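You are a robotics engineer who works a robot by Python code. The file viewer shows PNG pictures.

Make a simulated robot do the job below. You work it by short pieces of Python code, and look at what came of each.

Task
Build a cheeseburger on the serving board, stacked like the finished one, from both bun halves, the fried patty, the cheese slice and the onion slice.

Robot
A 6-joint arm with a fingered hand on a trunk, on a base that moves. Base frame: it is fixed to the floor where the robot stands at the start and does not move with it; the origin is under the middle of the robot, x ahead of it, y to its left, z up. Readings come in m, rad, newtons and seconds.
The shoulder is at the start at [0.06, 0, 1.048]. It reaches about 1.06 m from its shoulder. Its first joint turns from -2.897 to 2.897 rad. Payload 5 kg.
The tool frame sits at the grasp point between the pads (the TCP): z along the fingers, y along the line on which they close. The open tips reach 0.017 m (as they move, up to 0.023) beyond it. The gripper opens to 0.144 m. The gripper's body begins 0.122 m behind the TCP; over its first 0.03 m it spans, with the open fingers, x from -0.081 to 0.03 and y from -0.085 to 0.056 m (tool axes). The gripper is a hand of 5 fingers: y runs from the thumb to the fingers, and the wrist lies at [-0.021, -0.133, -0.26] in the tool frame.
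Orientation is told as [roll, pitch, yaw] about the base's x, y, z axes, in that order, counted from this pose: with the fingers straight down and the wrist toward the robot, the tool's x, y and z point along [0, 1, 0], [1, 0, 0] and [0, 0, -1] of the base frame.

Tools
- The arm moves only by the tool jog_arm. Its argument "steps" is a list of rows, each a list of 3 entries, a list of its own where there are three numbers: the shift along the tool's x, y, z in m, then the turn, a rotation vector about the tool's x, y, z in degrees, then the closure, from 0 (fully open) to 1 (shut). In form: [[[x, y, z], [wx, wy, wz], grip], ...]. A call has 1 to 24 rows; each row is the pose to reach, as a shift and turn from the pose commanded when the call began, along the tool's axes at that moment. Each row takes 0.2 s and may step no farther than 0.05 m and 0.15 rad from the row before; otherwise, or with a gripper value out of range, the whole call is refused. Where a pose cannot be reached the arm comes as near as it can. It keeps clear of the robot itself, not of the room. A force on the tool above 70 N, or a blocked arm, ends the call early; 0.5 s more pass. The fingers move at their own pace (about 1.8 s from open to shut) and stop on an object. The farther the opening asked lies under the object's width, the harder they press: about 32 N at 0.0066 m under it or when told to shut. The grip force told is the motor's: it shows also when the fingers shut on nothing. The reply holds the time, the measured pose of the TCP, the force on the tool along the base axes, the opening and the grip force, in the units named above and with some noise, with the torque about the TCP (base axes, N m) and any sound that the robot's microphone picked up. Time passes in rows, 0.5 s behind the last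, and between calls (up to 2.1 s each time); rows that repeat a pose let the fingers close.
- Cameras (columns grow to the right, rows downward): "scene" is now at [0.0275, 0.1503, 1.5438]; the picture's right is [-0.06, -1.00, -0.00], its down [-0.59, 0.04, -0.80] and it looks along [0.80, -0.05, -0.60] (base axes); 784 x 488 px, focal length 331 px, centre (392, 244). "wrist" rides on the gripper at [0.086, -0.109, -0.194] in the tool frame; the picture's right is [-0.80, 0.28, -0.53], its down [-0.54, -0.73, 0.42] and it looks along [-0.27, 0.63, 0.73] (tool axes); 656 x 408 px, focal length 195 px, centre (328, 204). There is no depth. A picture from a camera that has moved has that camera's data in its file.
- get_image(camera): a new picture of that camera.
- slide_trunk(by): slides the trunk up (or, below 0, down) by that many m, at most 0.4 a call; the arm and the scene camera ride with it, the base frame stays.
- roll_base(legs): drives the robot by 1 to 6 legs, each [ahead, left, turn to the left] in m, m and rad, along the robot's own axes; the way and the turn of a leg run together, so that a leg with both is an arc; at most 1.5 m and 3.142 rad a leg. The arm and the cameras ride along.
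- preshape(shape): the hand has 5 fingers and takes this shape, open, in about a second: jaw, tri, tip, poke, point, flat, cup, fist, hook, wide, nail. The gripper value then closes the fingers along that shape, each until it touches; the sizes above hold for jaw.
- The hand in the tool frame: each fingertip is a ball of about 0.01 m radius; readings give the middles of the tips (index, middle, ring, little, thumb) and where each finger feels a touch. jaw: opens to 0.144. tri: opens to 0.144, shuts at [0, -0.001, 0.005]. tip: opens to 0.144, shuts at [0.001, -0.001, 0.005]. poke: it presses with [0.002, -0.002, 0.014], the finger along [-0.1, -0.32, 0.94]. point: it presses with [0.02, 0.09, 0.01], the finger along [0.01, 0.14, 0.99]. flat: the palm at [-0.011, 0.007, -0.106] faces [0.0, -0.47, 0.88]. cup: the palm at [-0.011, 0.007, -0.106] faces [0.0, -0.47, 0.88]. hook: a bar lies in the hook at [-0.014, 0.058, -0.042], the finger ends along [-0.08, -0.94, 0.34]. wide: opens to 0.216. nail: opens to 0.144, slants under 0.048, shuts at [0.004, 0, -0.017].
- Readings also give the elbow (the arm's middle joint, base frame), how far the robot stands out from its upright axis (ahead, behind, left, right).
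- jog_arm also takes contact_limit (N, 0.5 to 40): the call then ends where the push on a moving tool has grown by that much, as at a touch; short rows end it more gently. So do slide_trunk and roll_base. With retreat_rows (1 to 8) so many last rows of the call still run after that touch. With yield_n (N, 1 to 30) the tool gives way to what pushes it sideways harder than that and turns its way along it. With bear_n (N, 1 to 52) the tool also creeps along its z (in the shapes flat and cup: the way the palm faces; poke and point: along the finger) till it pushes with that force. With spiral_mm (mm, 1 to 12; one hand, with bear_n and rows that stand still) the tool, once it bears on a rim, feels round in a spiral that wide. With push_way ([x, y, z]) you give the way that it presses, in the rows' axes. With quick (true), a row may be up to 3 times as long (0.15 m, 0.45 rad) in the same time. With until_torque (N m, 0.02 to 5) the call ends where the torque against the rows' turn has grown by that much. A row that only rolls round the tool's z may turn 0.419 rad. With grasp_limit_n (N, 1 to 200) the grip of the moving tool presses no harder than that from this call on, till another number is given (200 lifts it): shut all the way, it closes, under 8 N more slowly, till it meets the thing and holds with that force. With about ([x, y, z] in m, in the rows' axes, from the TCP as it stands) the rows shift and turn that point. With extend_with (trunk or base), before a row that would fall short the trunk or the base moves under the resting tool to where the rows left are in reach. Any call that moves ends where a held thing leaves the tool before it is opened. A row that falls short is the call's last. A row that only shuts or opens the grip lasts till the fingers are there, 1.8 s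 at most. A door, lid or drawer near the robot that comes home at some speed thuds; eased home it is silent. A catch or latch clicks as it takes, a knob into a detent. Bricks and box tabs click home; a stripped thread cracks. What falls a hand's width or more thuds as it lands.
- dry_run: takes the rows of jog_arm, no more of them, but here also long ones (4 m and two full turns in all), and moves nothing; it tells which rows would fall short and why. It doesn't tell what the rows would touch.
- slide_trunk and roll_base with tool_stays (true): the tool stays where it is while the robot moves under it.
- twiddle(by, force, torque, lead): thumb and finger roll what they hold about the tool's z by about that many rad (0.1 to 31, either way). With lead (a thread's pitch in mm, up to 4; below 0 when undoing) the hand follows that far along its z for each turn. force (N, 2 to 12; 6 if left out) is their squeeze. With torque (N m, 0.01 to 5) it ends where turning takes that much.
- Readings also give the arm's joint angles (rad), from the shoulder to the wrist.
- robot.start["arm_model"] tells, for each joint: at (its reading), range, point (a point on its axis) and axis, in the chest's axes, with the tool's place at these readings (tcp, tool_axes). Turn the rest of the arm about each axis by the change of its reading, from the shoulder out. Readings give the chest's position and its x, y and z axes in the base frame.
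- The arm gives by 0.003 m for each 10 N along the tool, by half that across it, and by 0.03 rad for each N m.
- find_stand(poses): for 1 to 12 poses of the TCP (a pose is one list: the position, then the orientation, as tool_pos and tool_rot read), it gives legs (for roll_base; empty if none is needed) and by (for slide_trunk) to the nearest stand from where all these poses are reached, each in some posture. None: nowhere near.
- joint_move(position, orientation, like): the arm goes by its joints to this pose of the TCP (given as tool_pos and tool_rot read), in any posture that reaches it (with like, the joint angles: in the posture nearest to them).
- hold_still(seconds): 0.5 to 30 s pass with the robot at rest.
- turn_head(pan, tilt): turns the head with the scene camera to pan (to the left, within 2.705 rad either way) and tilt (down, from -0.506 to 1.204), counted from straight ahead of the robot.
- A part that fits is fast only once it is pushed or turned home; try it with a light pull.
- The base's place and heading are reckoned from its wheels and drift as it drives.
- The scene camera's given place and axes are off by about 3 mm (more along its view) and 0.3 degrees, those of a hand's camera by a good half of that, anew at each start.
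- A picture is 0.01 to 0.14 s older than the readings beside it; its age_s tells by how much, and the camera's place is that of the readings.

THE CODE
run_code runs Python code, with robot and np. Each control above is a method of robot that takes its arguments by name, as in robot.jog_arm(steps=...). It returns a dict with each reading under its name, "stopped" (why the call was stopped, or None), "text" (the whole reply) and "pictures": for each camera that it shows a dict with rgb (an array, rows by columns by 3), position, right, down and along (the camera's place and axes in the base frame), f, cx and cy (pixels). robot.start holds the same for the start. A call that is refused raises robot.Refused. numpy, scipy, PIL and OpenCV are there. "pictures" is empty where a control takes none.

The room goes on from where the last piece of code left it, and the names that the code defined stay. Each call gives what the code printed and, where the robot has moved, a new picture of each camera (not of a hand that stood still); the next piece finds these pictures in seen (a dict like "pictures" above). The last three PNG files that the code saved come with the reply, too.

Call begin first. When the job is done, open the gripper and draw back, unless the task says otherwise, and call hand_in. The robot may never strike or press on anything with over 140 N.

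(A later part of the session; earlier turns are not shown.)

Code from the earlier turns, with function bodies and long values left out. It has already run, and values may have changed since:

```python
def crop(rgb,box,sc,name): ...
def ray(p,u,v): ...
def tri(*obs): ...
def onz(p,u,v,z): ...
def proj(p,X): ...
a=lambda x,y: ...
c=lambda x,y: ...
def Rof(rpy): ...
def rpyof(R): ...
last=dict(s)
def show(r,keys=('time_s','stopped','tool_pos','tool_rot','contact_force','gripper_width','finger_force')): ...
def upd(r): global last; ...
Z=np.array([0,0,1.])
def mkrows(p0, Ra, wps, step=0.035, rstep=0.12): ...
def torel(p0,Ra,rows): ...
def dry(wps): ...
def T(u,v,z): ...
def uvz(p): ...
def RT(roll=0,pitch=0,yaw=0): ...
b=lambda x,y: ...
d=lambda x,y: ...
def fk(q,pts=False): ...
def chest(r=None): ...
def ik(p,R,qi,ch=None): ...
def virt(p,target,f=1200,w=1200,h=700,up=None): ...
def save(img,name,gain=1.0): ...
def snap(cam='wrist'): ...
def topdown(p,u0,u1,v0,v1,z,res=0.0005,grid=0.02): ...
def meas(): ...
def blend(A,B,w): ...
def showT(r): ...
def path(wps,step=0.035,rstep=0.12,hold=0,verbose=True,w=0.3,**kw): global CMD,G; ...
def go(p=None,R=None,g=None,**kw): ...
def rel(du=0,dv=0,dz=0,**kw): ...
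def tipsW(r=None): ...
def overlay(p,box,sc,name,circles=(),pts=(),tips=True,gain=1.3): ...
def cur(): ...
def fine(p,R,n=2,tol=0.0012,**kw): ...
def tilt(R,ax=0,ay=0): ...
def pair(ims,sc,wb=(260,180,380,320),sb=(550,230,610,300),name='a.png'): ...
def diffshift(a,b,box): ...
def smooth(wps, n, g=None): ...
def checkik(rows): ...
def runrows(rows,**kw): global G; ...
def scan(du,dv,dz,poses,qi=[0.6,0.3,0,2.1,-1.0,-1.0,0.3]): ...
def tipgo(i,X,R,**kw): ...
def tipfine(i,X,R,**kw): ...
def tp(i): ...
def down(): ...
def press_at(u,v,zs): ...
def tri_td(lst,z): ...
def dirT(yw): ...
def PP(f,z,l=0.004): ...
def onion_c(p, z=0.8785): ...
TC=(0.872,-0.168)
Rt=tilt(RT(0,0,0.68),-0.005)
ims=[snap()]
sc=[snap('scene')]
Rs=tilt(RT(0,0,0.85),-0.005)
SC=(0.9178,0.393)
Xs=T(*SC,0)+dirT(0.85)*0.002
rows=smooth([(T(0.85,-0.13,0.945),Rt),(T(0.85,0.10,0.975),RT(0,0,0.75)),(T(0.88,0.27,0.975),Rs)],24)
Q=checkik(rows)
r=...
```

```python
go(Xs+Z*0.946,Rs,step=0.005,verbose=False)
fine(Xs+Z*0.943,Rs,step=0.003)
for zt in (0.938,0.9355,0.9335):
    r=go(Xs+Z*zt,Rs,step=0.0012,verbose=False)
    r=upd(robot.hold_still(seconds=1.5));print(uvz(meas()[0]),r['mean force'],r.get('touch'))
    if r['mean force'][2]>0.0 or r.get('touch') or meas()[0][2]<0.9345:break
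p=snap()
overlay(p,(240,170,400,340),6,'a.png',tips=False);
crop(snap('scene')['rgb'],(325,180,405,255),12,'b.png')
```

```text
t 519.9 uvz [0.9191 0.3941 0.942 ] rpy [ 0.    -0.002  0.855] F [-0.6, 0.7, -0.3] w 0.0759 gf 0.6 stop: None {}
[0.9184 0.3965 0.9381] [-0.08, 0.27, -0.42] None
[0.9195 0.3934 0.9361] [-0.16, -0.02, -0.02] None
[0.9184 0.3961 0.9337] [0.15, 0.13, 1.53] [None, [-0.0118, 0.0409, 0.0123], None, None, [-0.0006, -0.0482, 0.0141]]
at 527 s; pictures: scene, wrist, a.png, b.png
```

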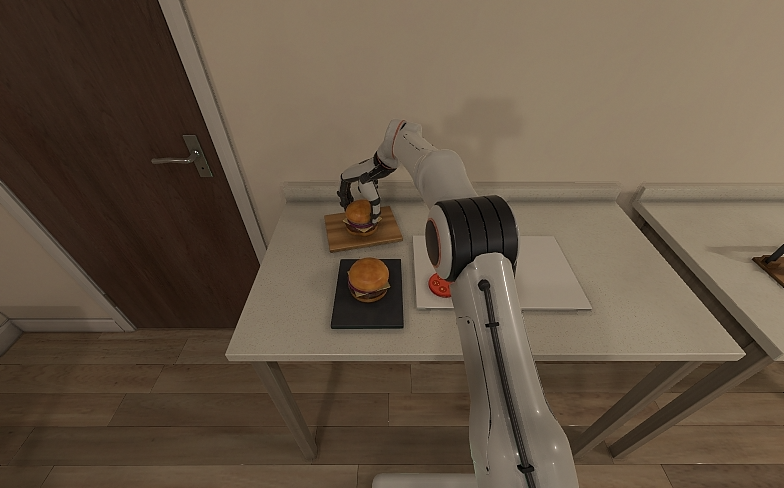

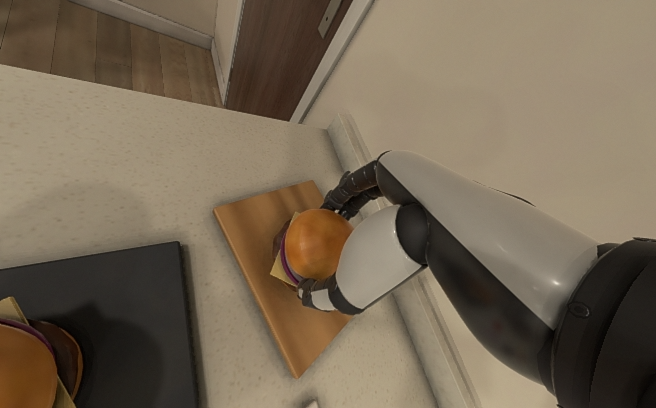

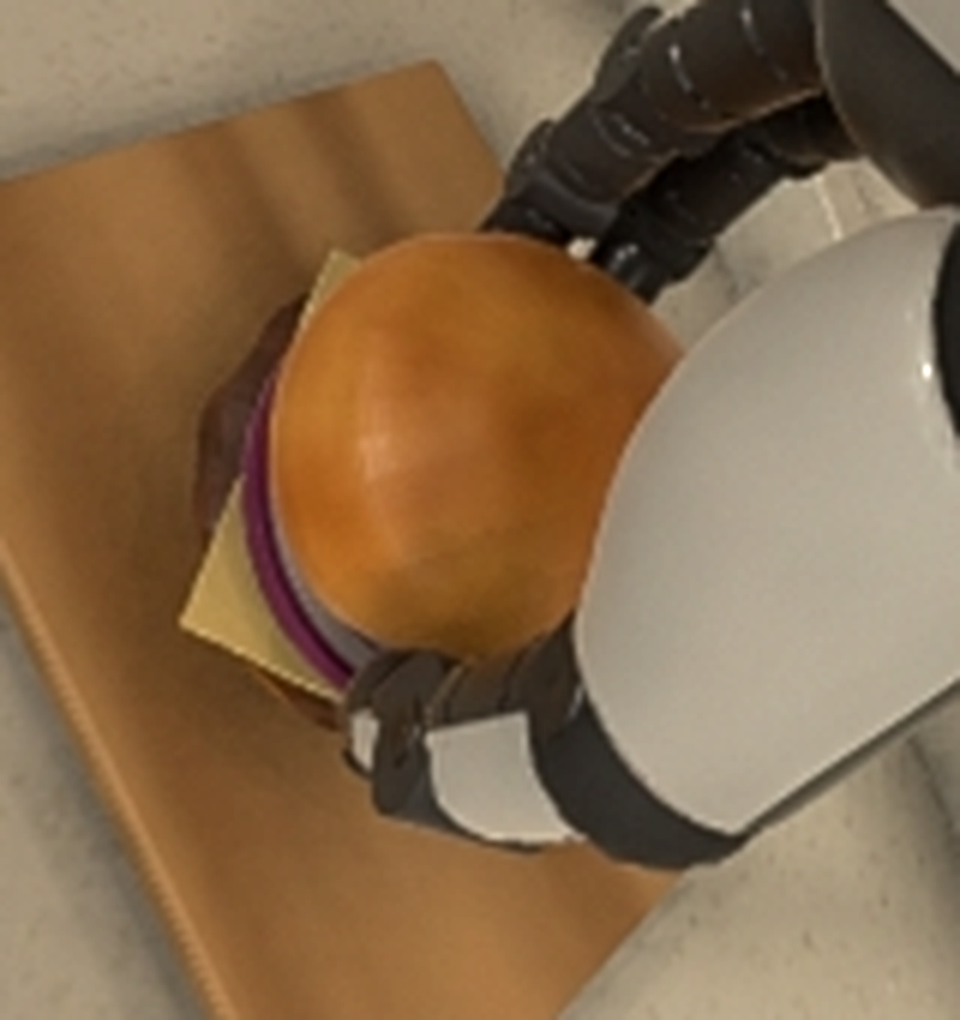

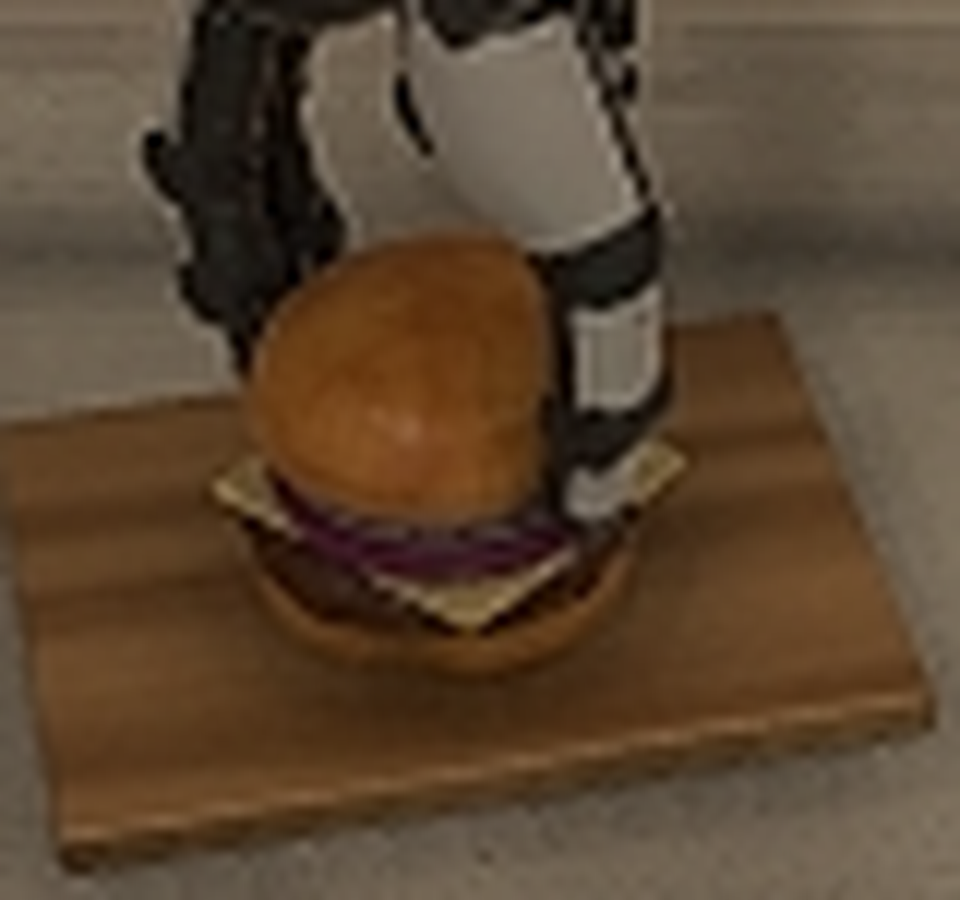

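```python
p0,Ra=cur()
runrows([(p0+Z*0.001,Ra,g) for g in (0.41,0.38,0.35,0.32,0.28,0.2,0.1,0.05,0.05)],grasp_limit_n=10)
rel(dz=0.07,step=0.01)
fv=[]
runrows(smooth([(T(0.88,0.29,1.02),RT(0,0,-0.2))],14));fv.append(snap())
runrows(smooth([(T(0.86,0.20,0.98),RT(0,-0.3,0.7))],14));fv.append(snap())
print(last['joint angles'])
ps=snap('scene')
save(topdown(fv[0],0.83,1.01,0.30,0.48,0.928,0.00025,0.02),'b.png')
save(virt(fv[1],T(*SC,0.915),f=1800,w=900,h=700)['rgb'],'a.png',1.4)
crop(ps['rgb'],(320,190,420,335),7,'c.png')
```

```text
t 530.3 uvz [0.9199 0.3952 0.9326] rpy [ 0.008 -0.008  0.855] F [-0.3, -0.8, -0.2] w 0.1351 gf 0.1 stop: None {}
t 532.2 uvz [0.9185 0.3958 1.0034] rpy [ 0.006 -0.008  0.855] F [0.0, -0.1, 0.7] w 0.1351 gf 0.0 stop: None {}
t 535.4 uvz [0.8788 0.2901 1.0197] rpy [-0.002 -0.007 -0.204] F [0.5, 0.0, -0.9] w 0.1351 gf 0.0 stop: None {}
t 538.5 uvz [0.8626 0.1998 0.9802] rpy [ 0.001 -0.299  0.707] F [0.4, 0.2, -0.1] w 0.1351 gf 0.1 stop: None {}
[0.173, 0.45, 0.0, 1.613, 0.935, 0.867, -1.876]
at 539 s; pictures: scene, wrist, b.png, a.png, c.png
```

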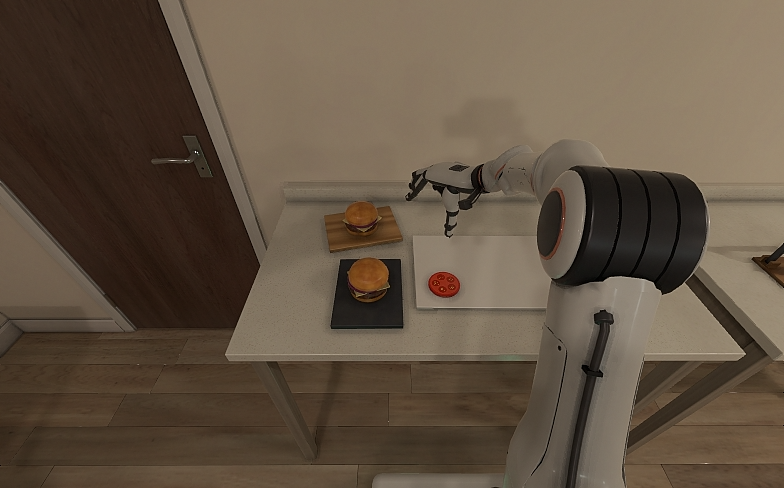

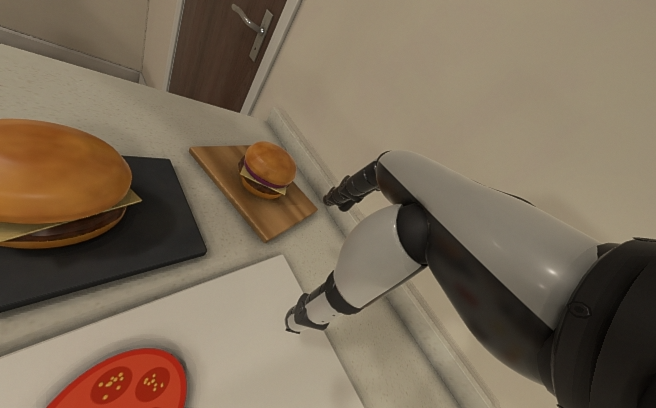

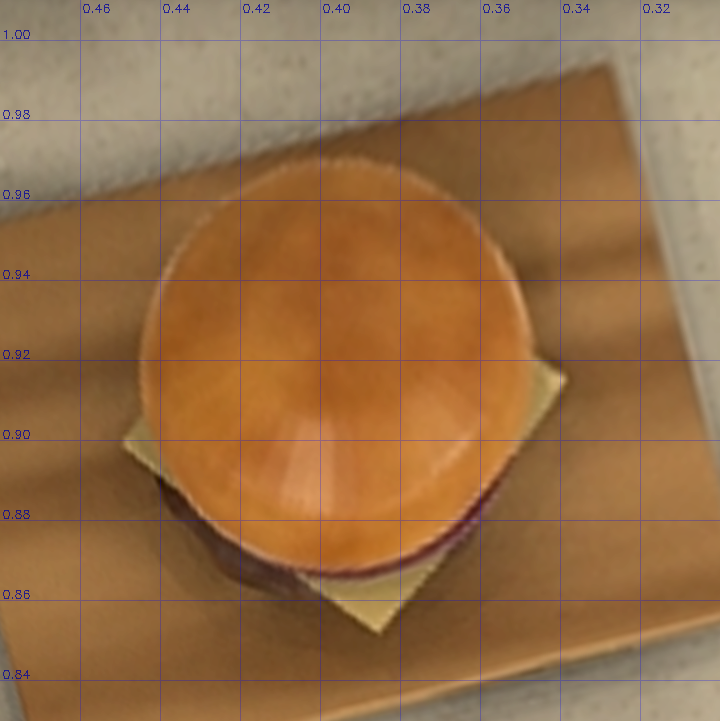

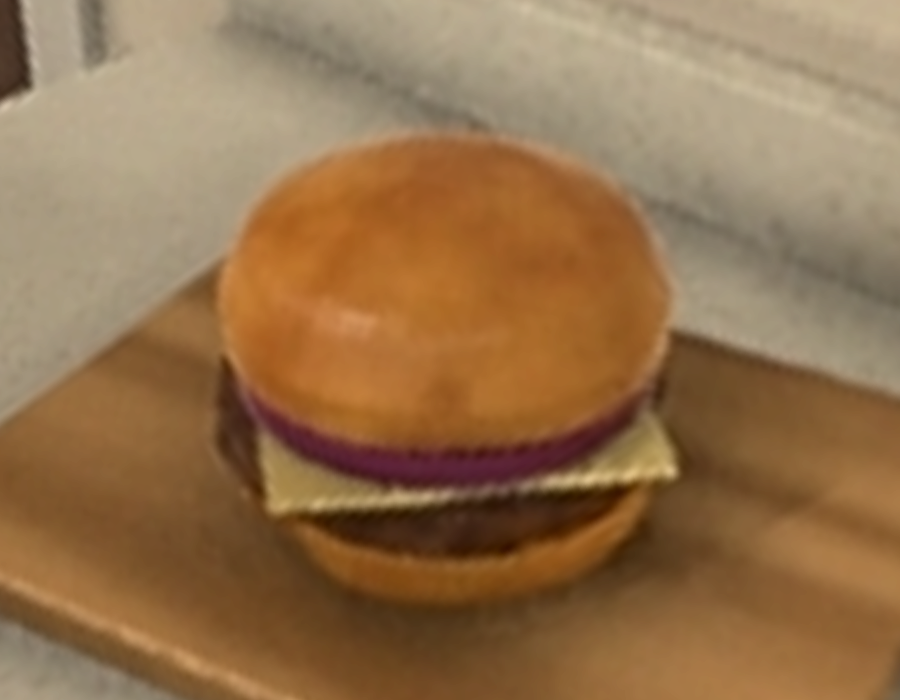

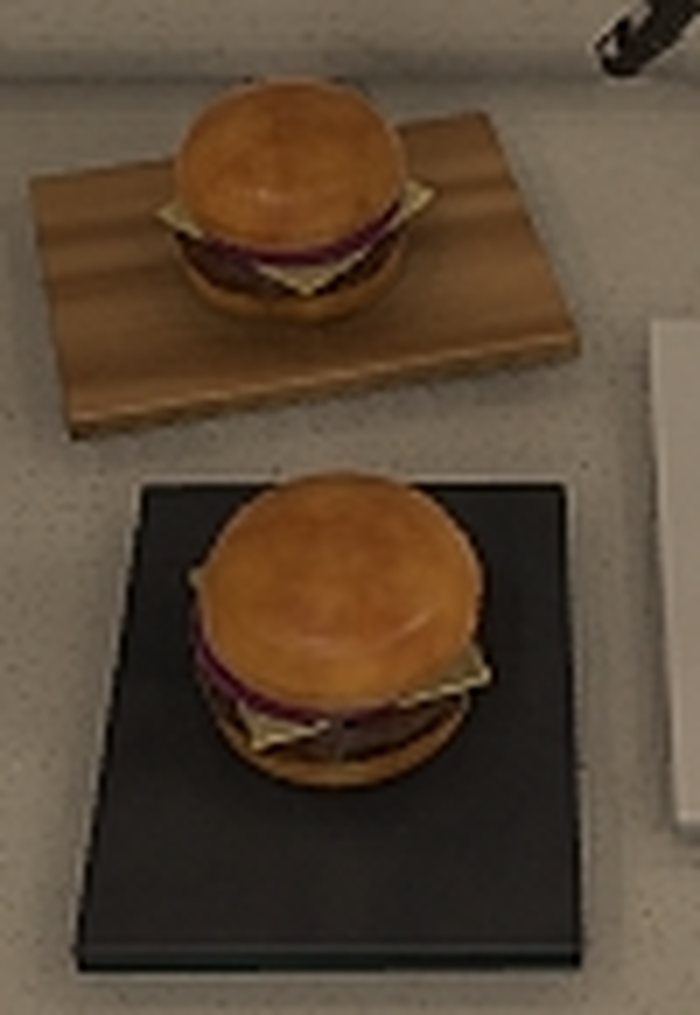

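```python
go(g=0.0,hold=1,verbose=False)
rows=smooth([(T(0.80,0.10,1.08),RT(0,-0.15,0.4)),(T(0.62,-0.05,1.14),RT(0,0,0.0))],16);Q=checkik(rows);runrows(rows)
s1=snap('scene')
r=upd(robot.hold_still(seconds=8));showT(r)
s2=snap('scene')
save(np.hstack([overlay(q_,(320,190,420,335),6,None,tips=False) for q_ in (s1,s2)]),'a.png')
```

```text
max err 0.0 max step [0.05 0.07 0.   0.05 0.12 0.04 0.14] min|q5| 0.84 end [ 0.59 -0.17  0.    1.84  0.12  1.11 -1.04]
t 548.6 uvz [ 0.6187 -0.0491  1.1396] rpy [0.003 0.001 0.001] F [0.2, 0.2, -0.2] w 0.1362 gf 0.0 stop: None {}
t 557.5 uvz [ 0.6187 -0.0492  1.1396] rpy [ 0.003 -0.001  0.001] F [-0.5, 0.1, 0.4] w 0.1362 gf 0.1 stop: None {}
at 558 s; pictures: scene, wrist, a.png
```

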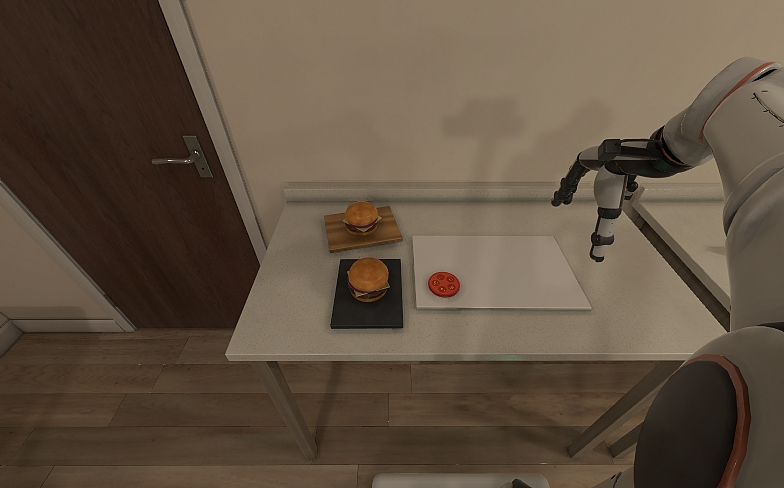

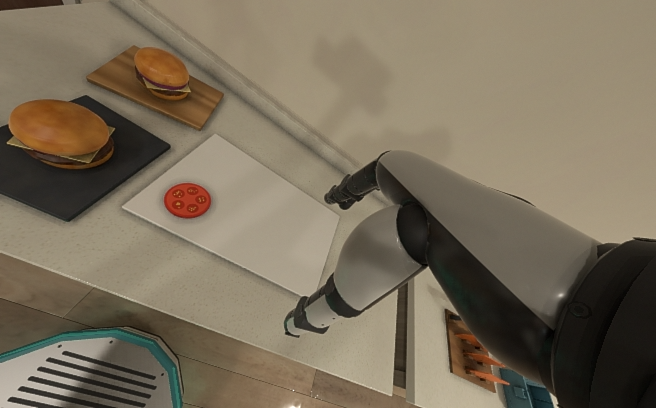

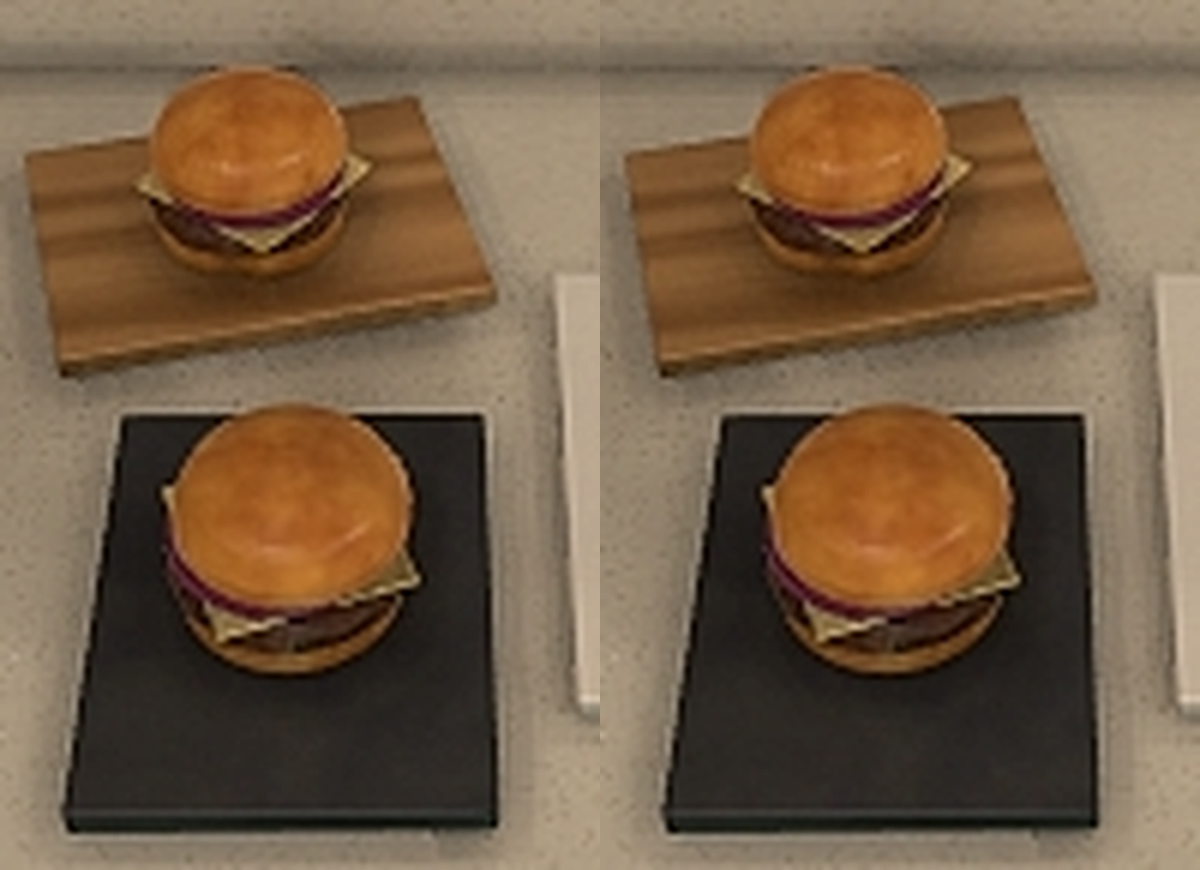

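Request:
hand_in()

```text
Handed in.
```

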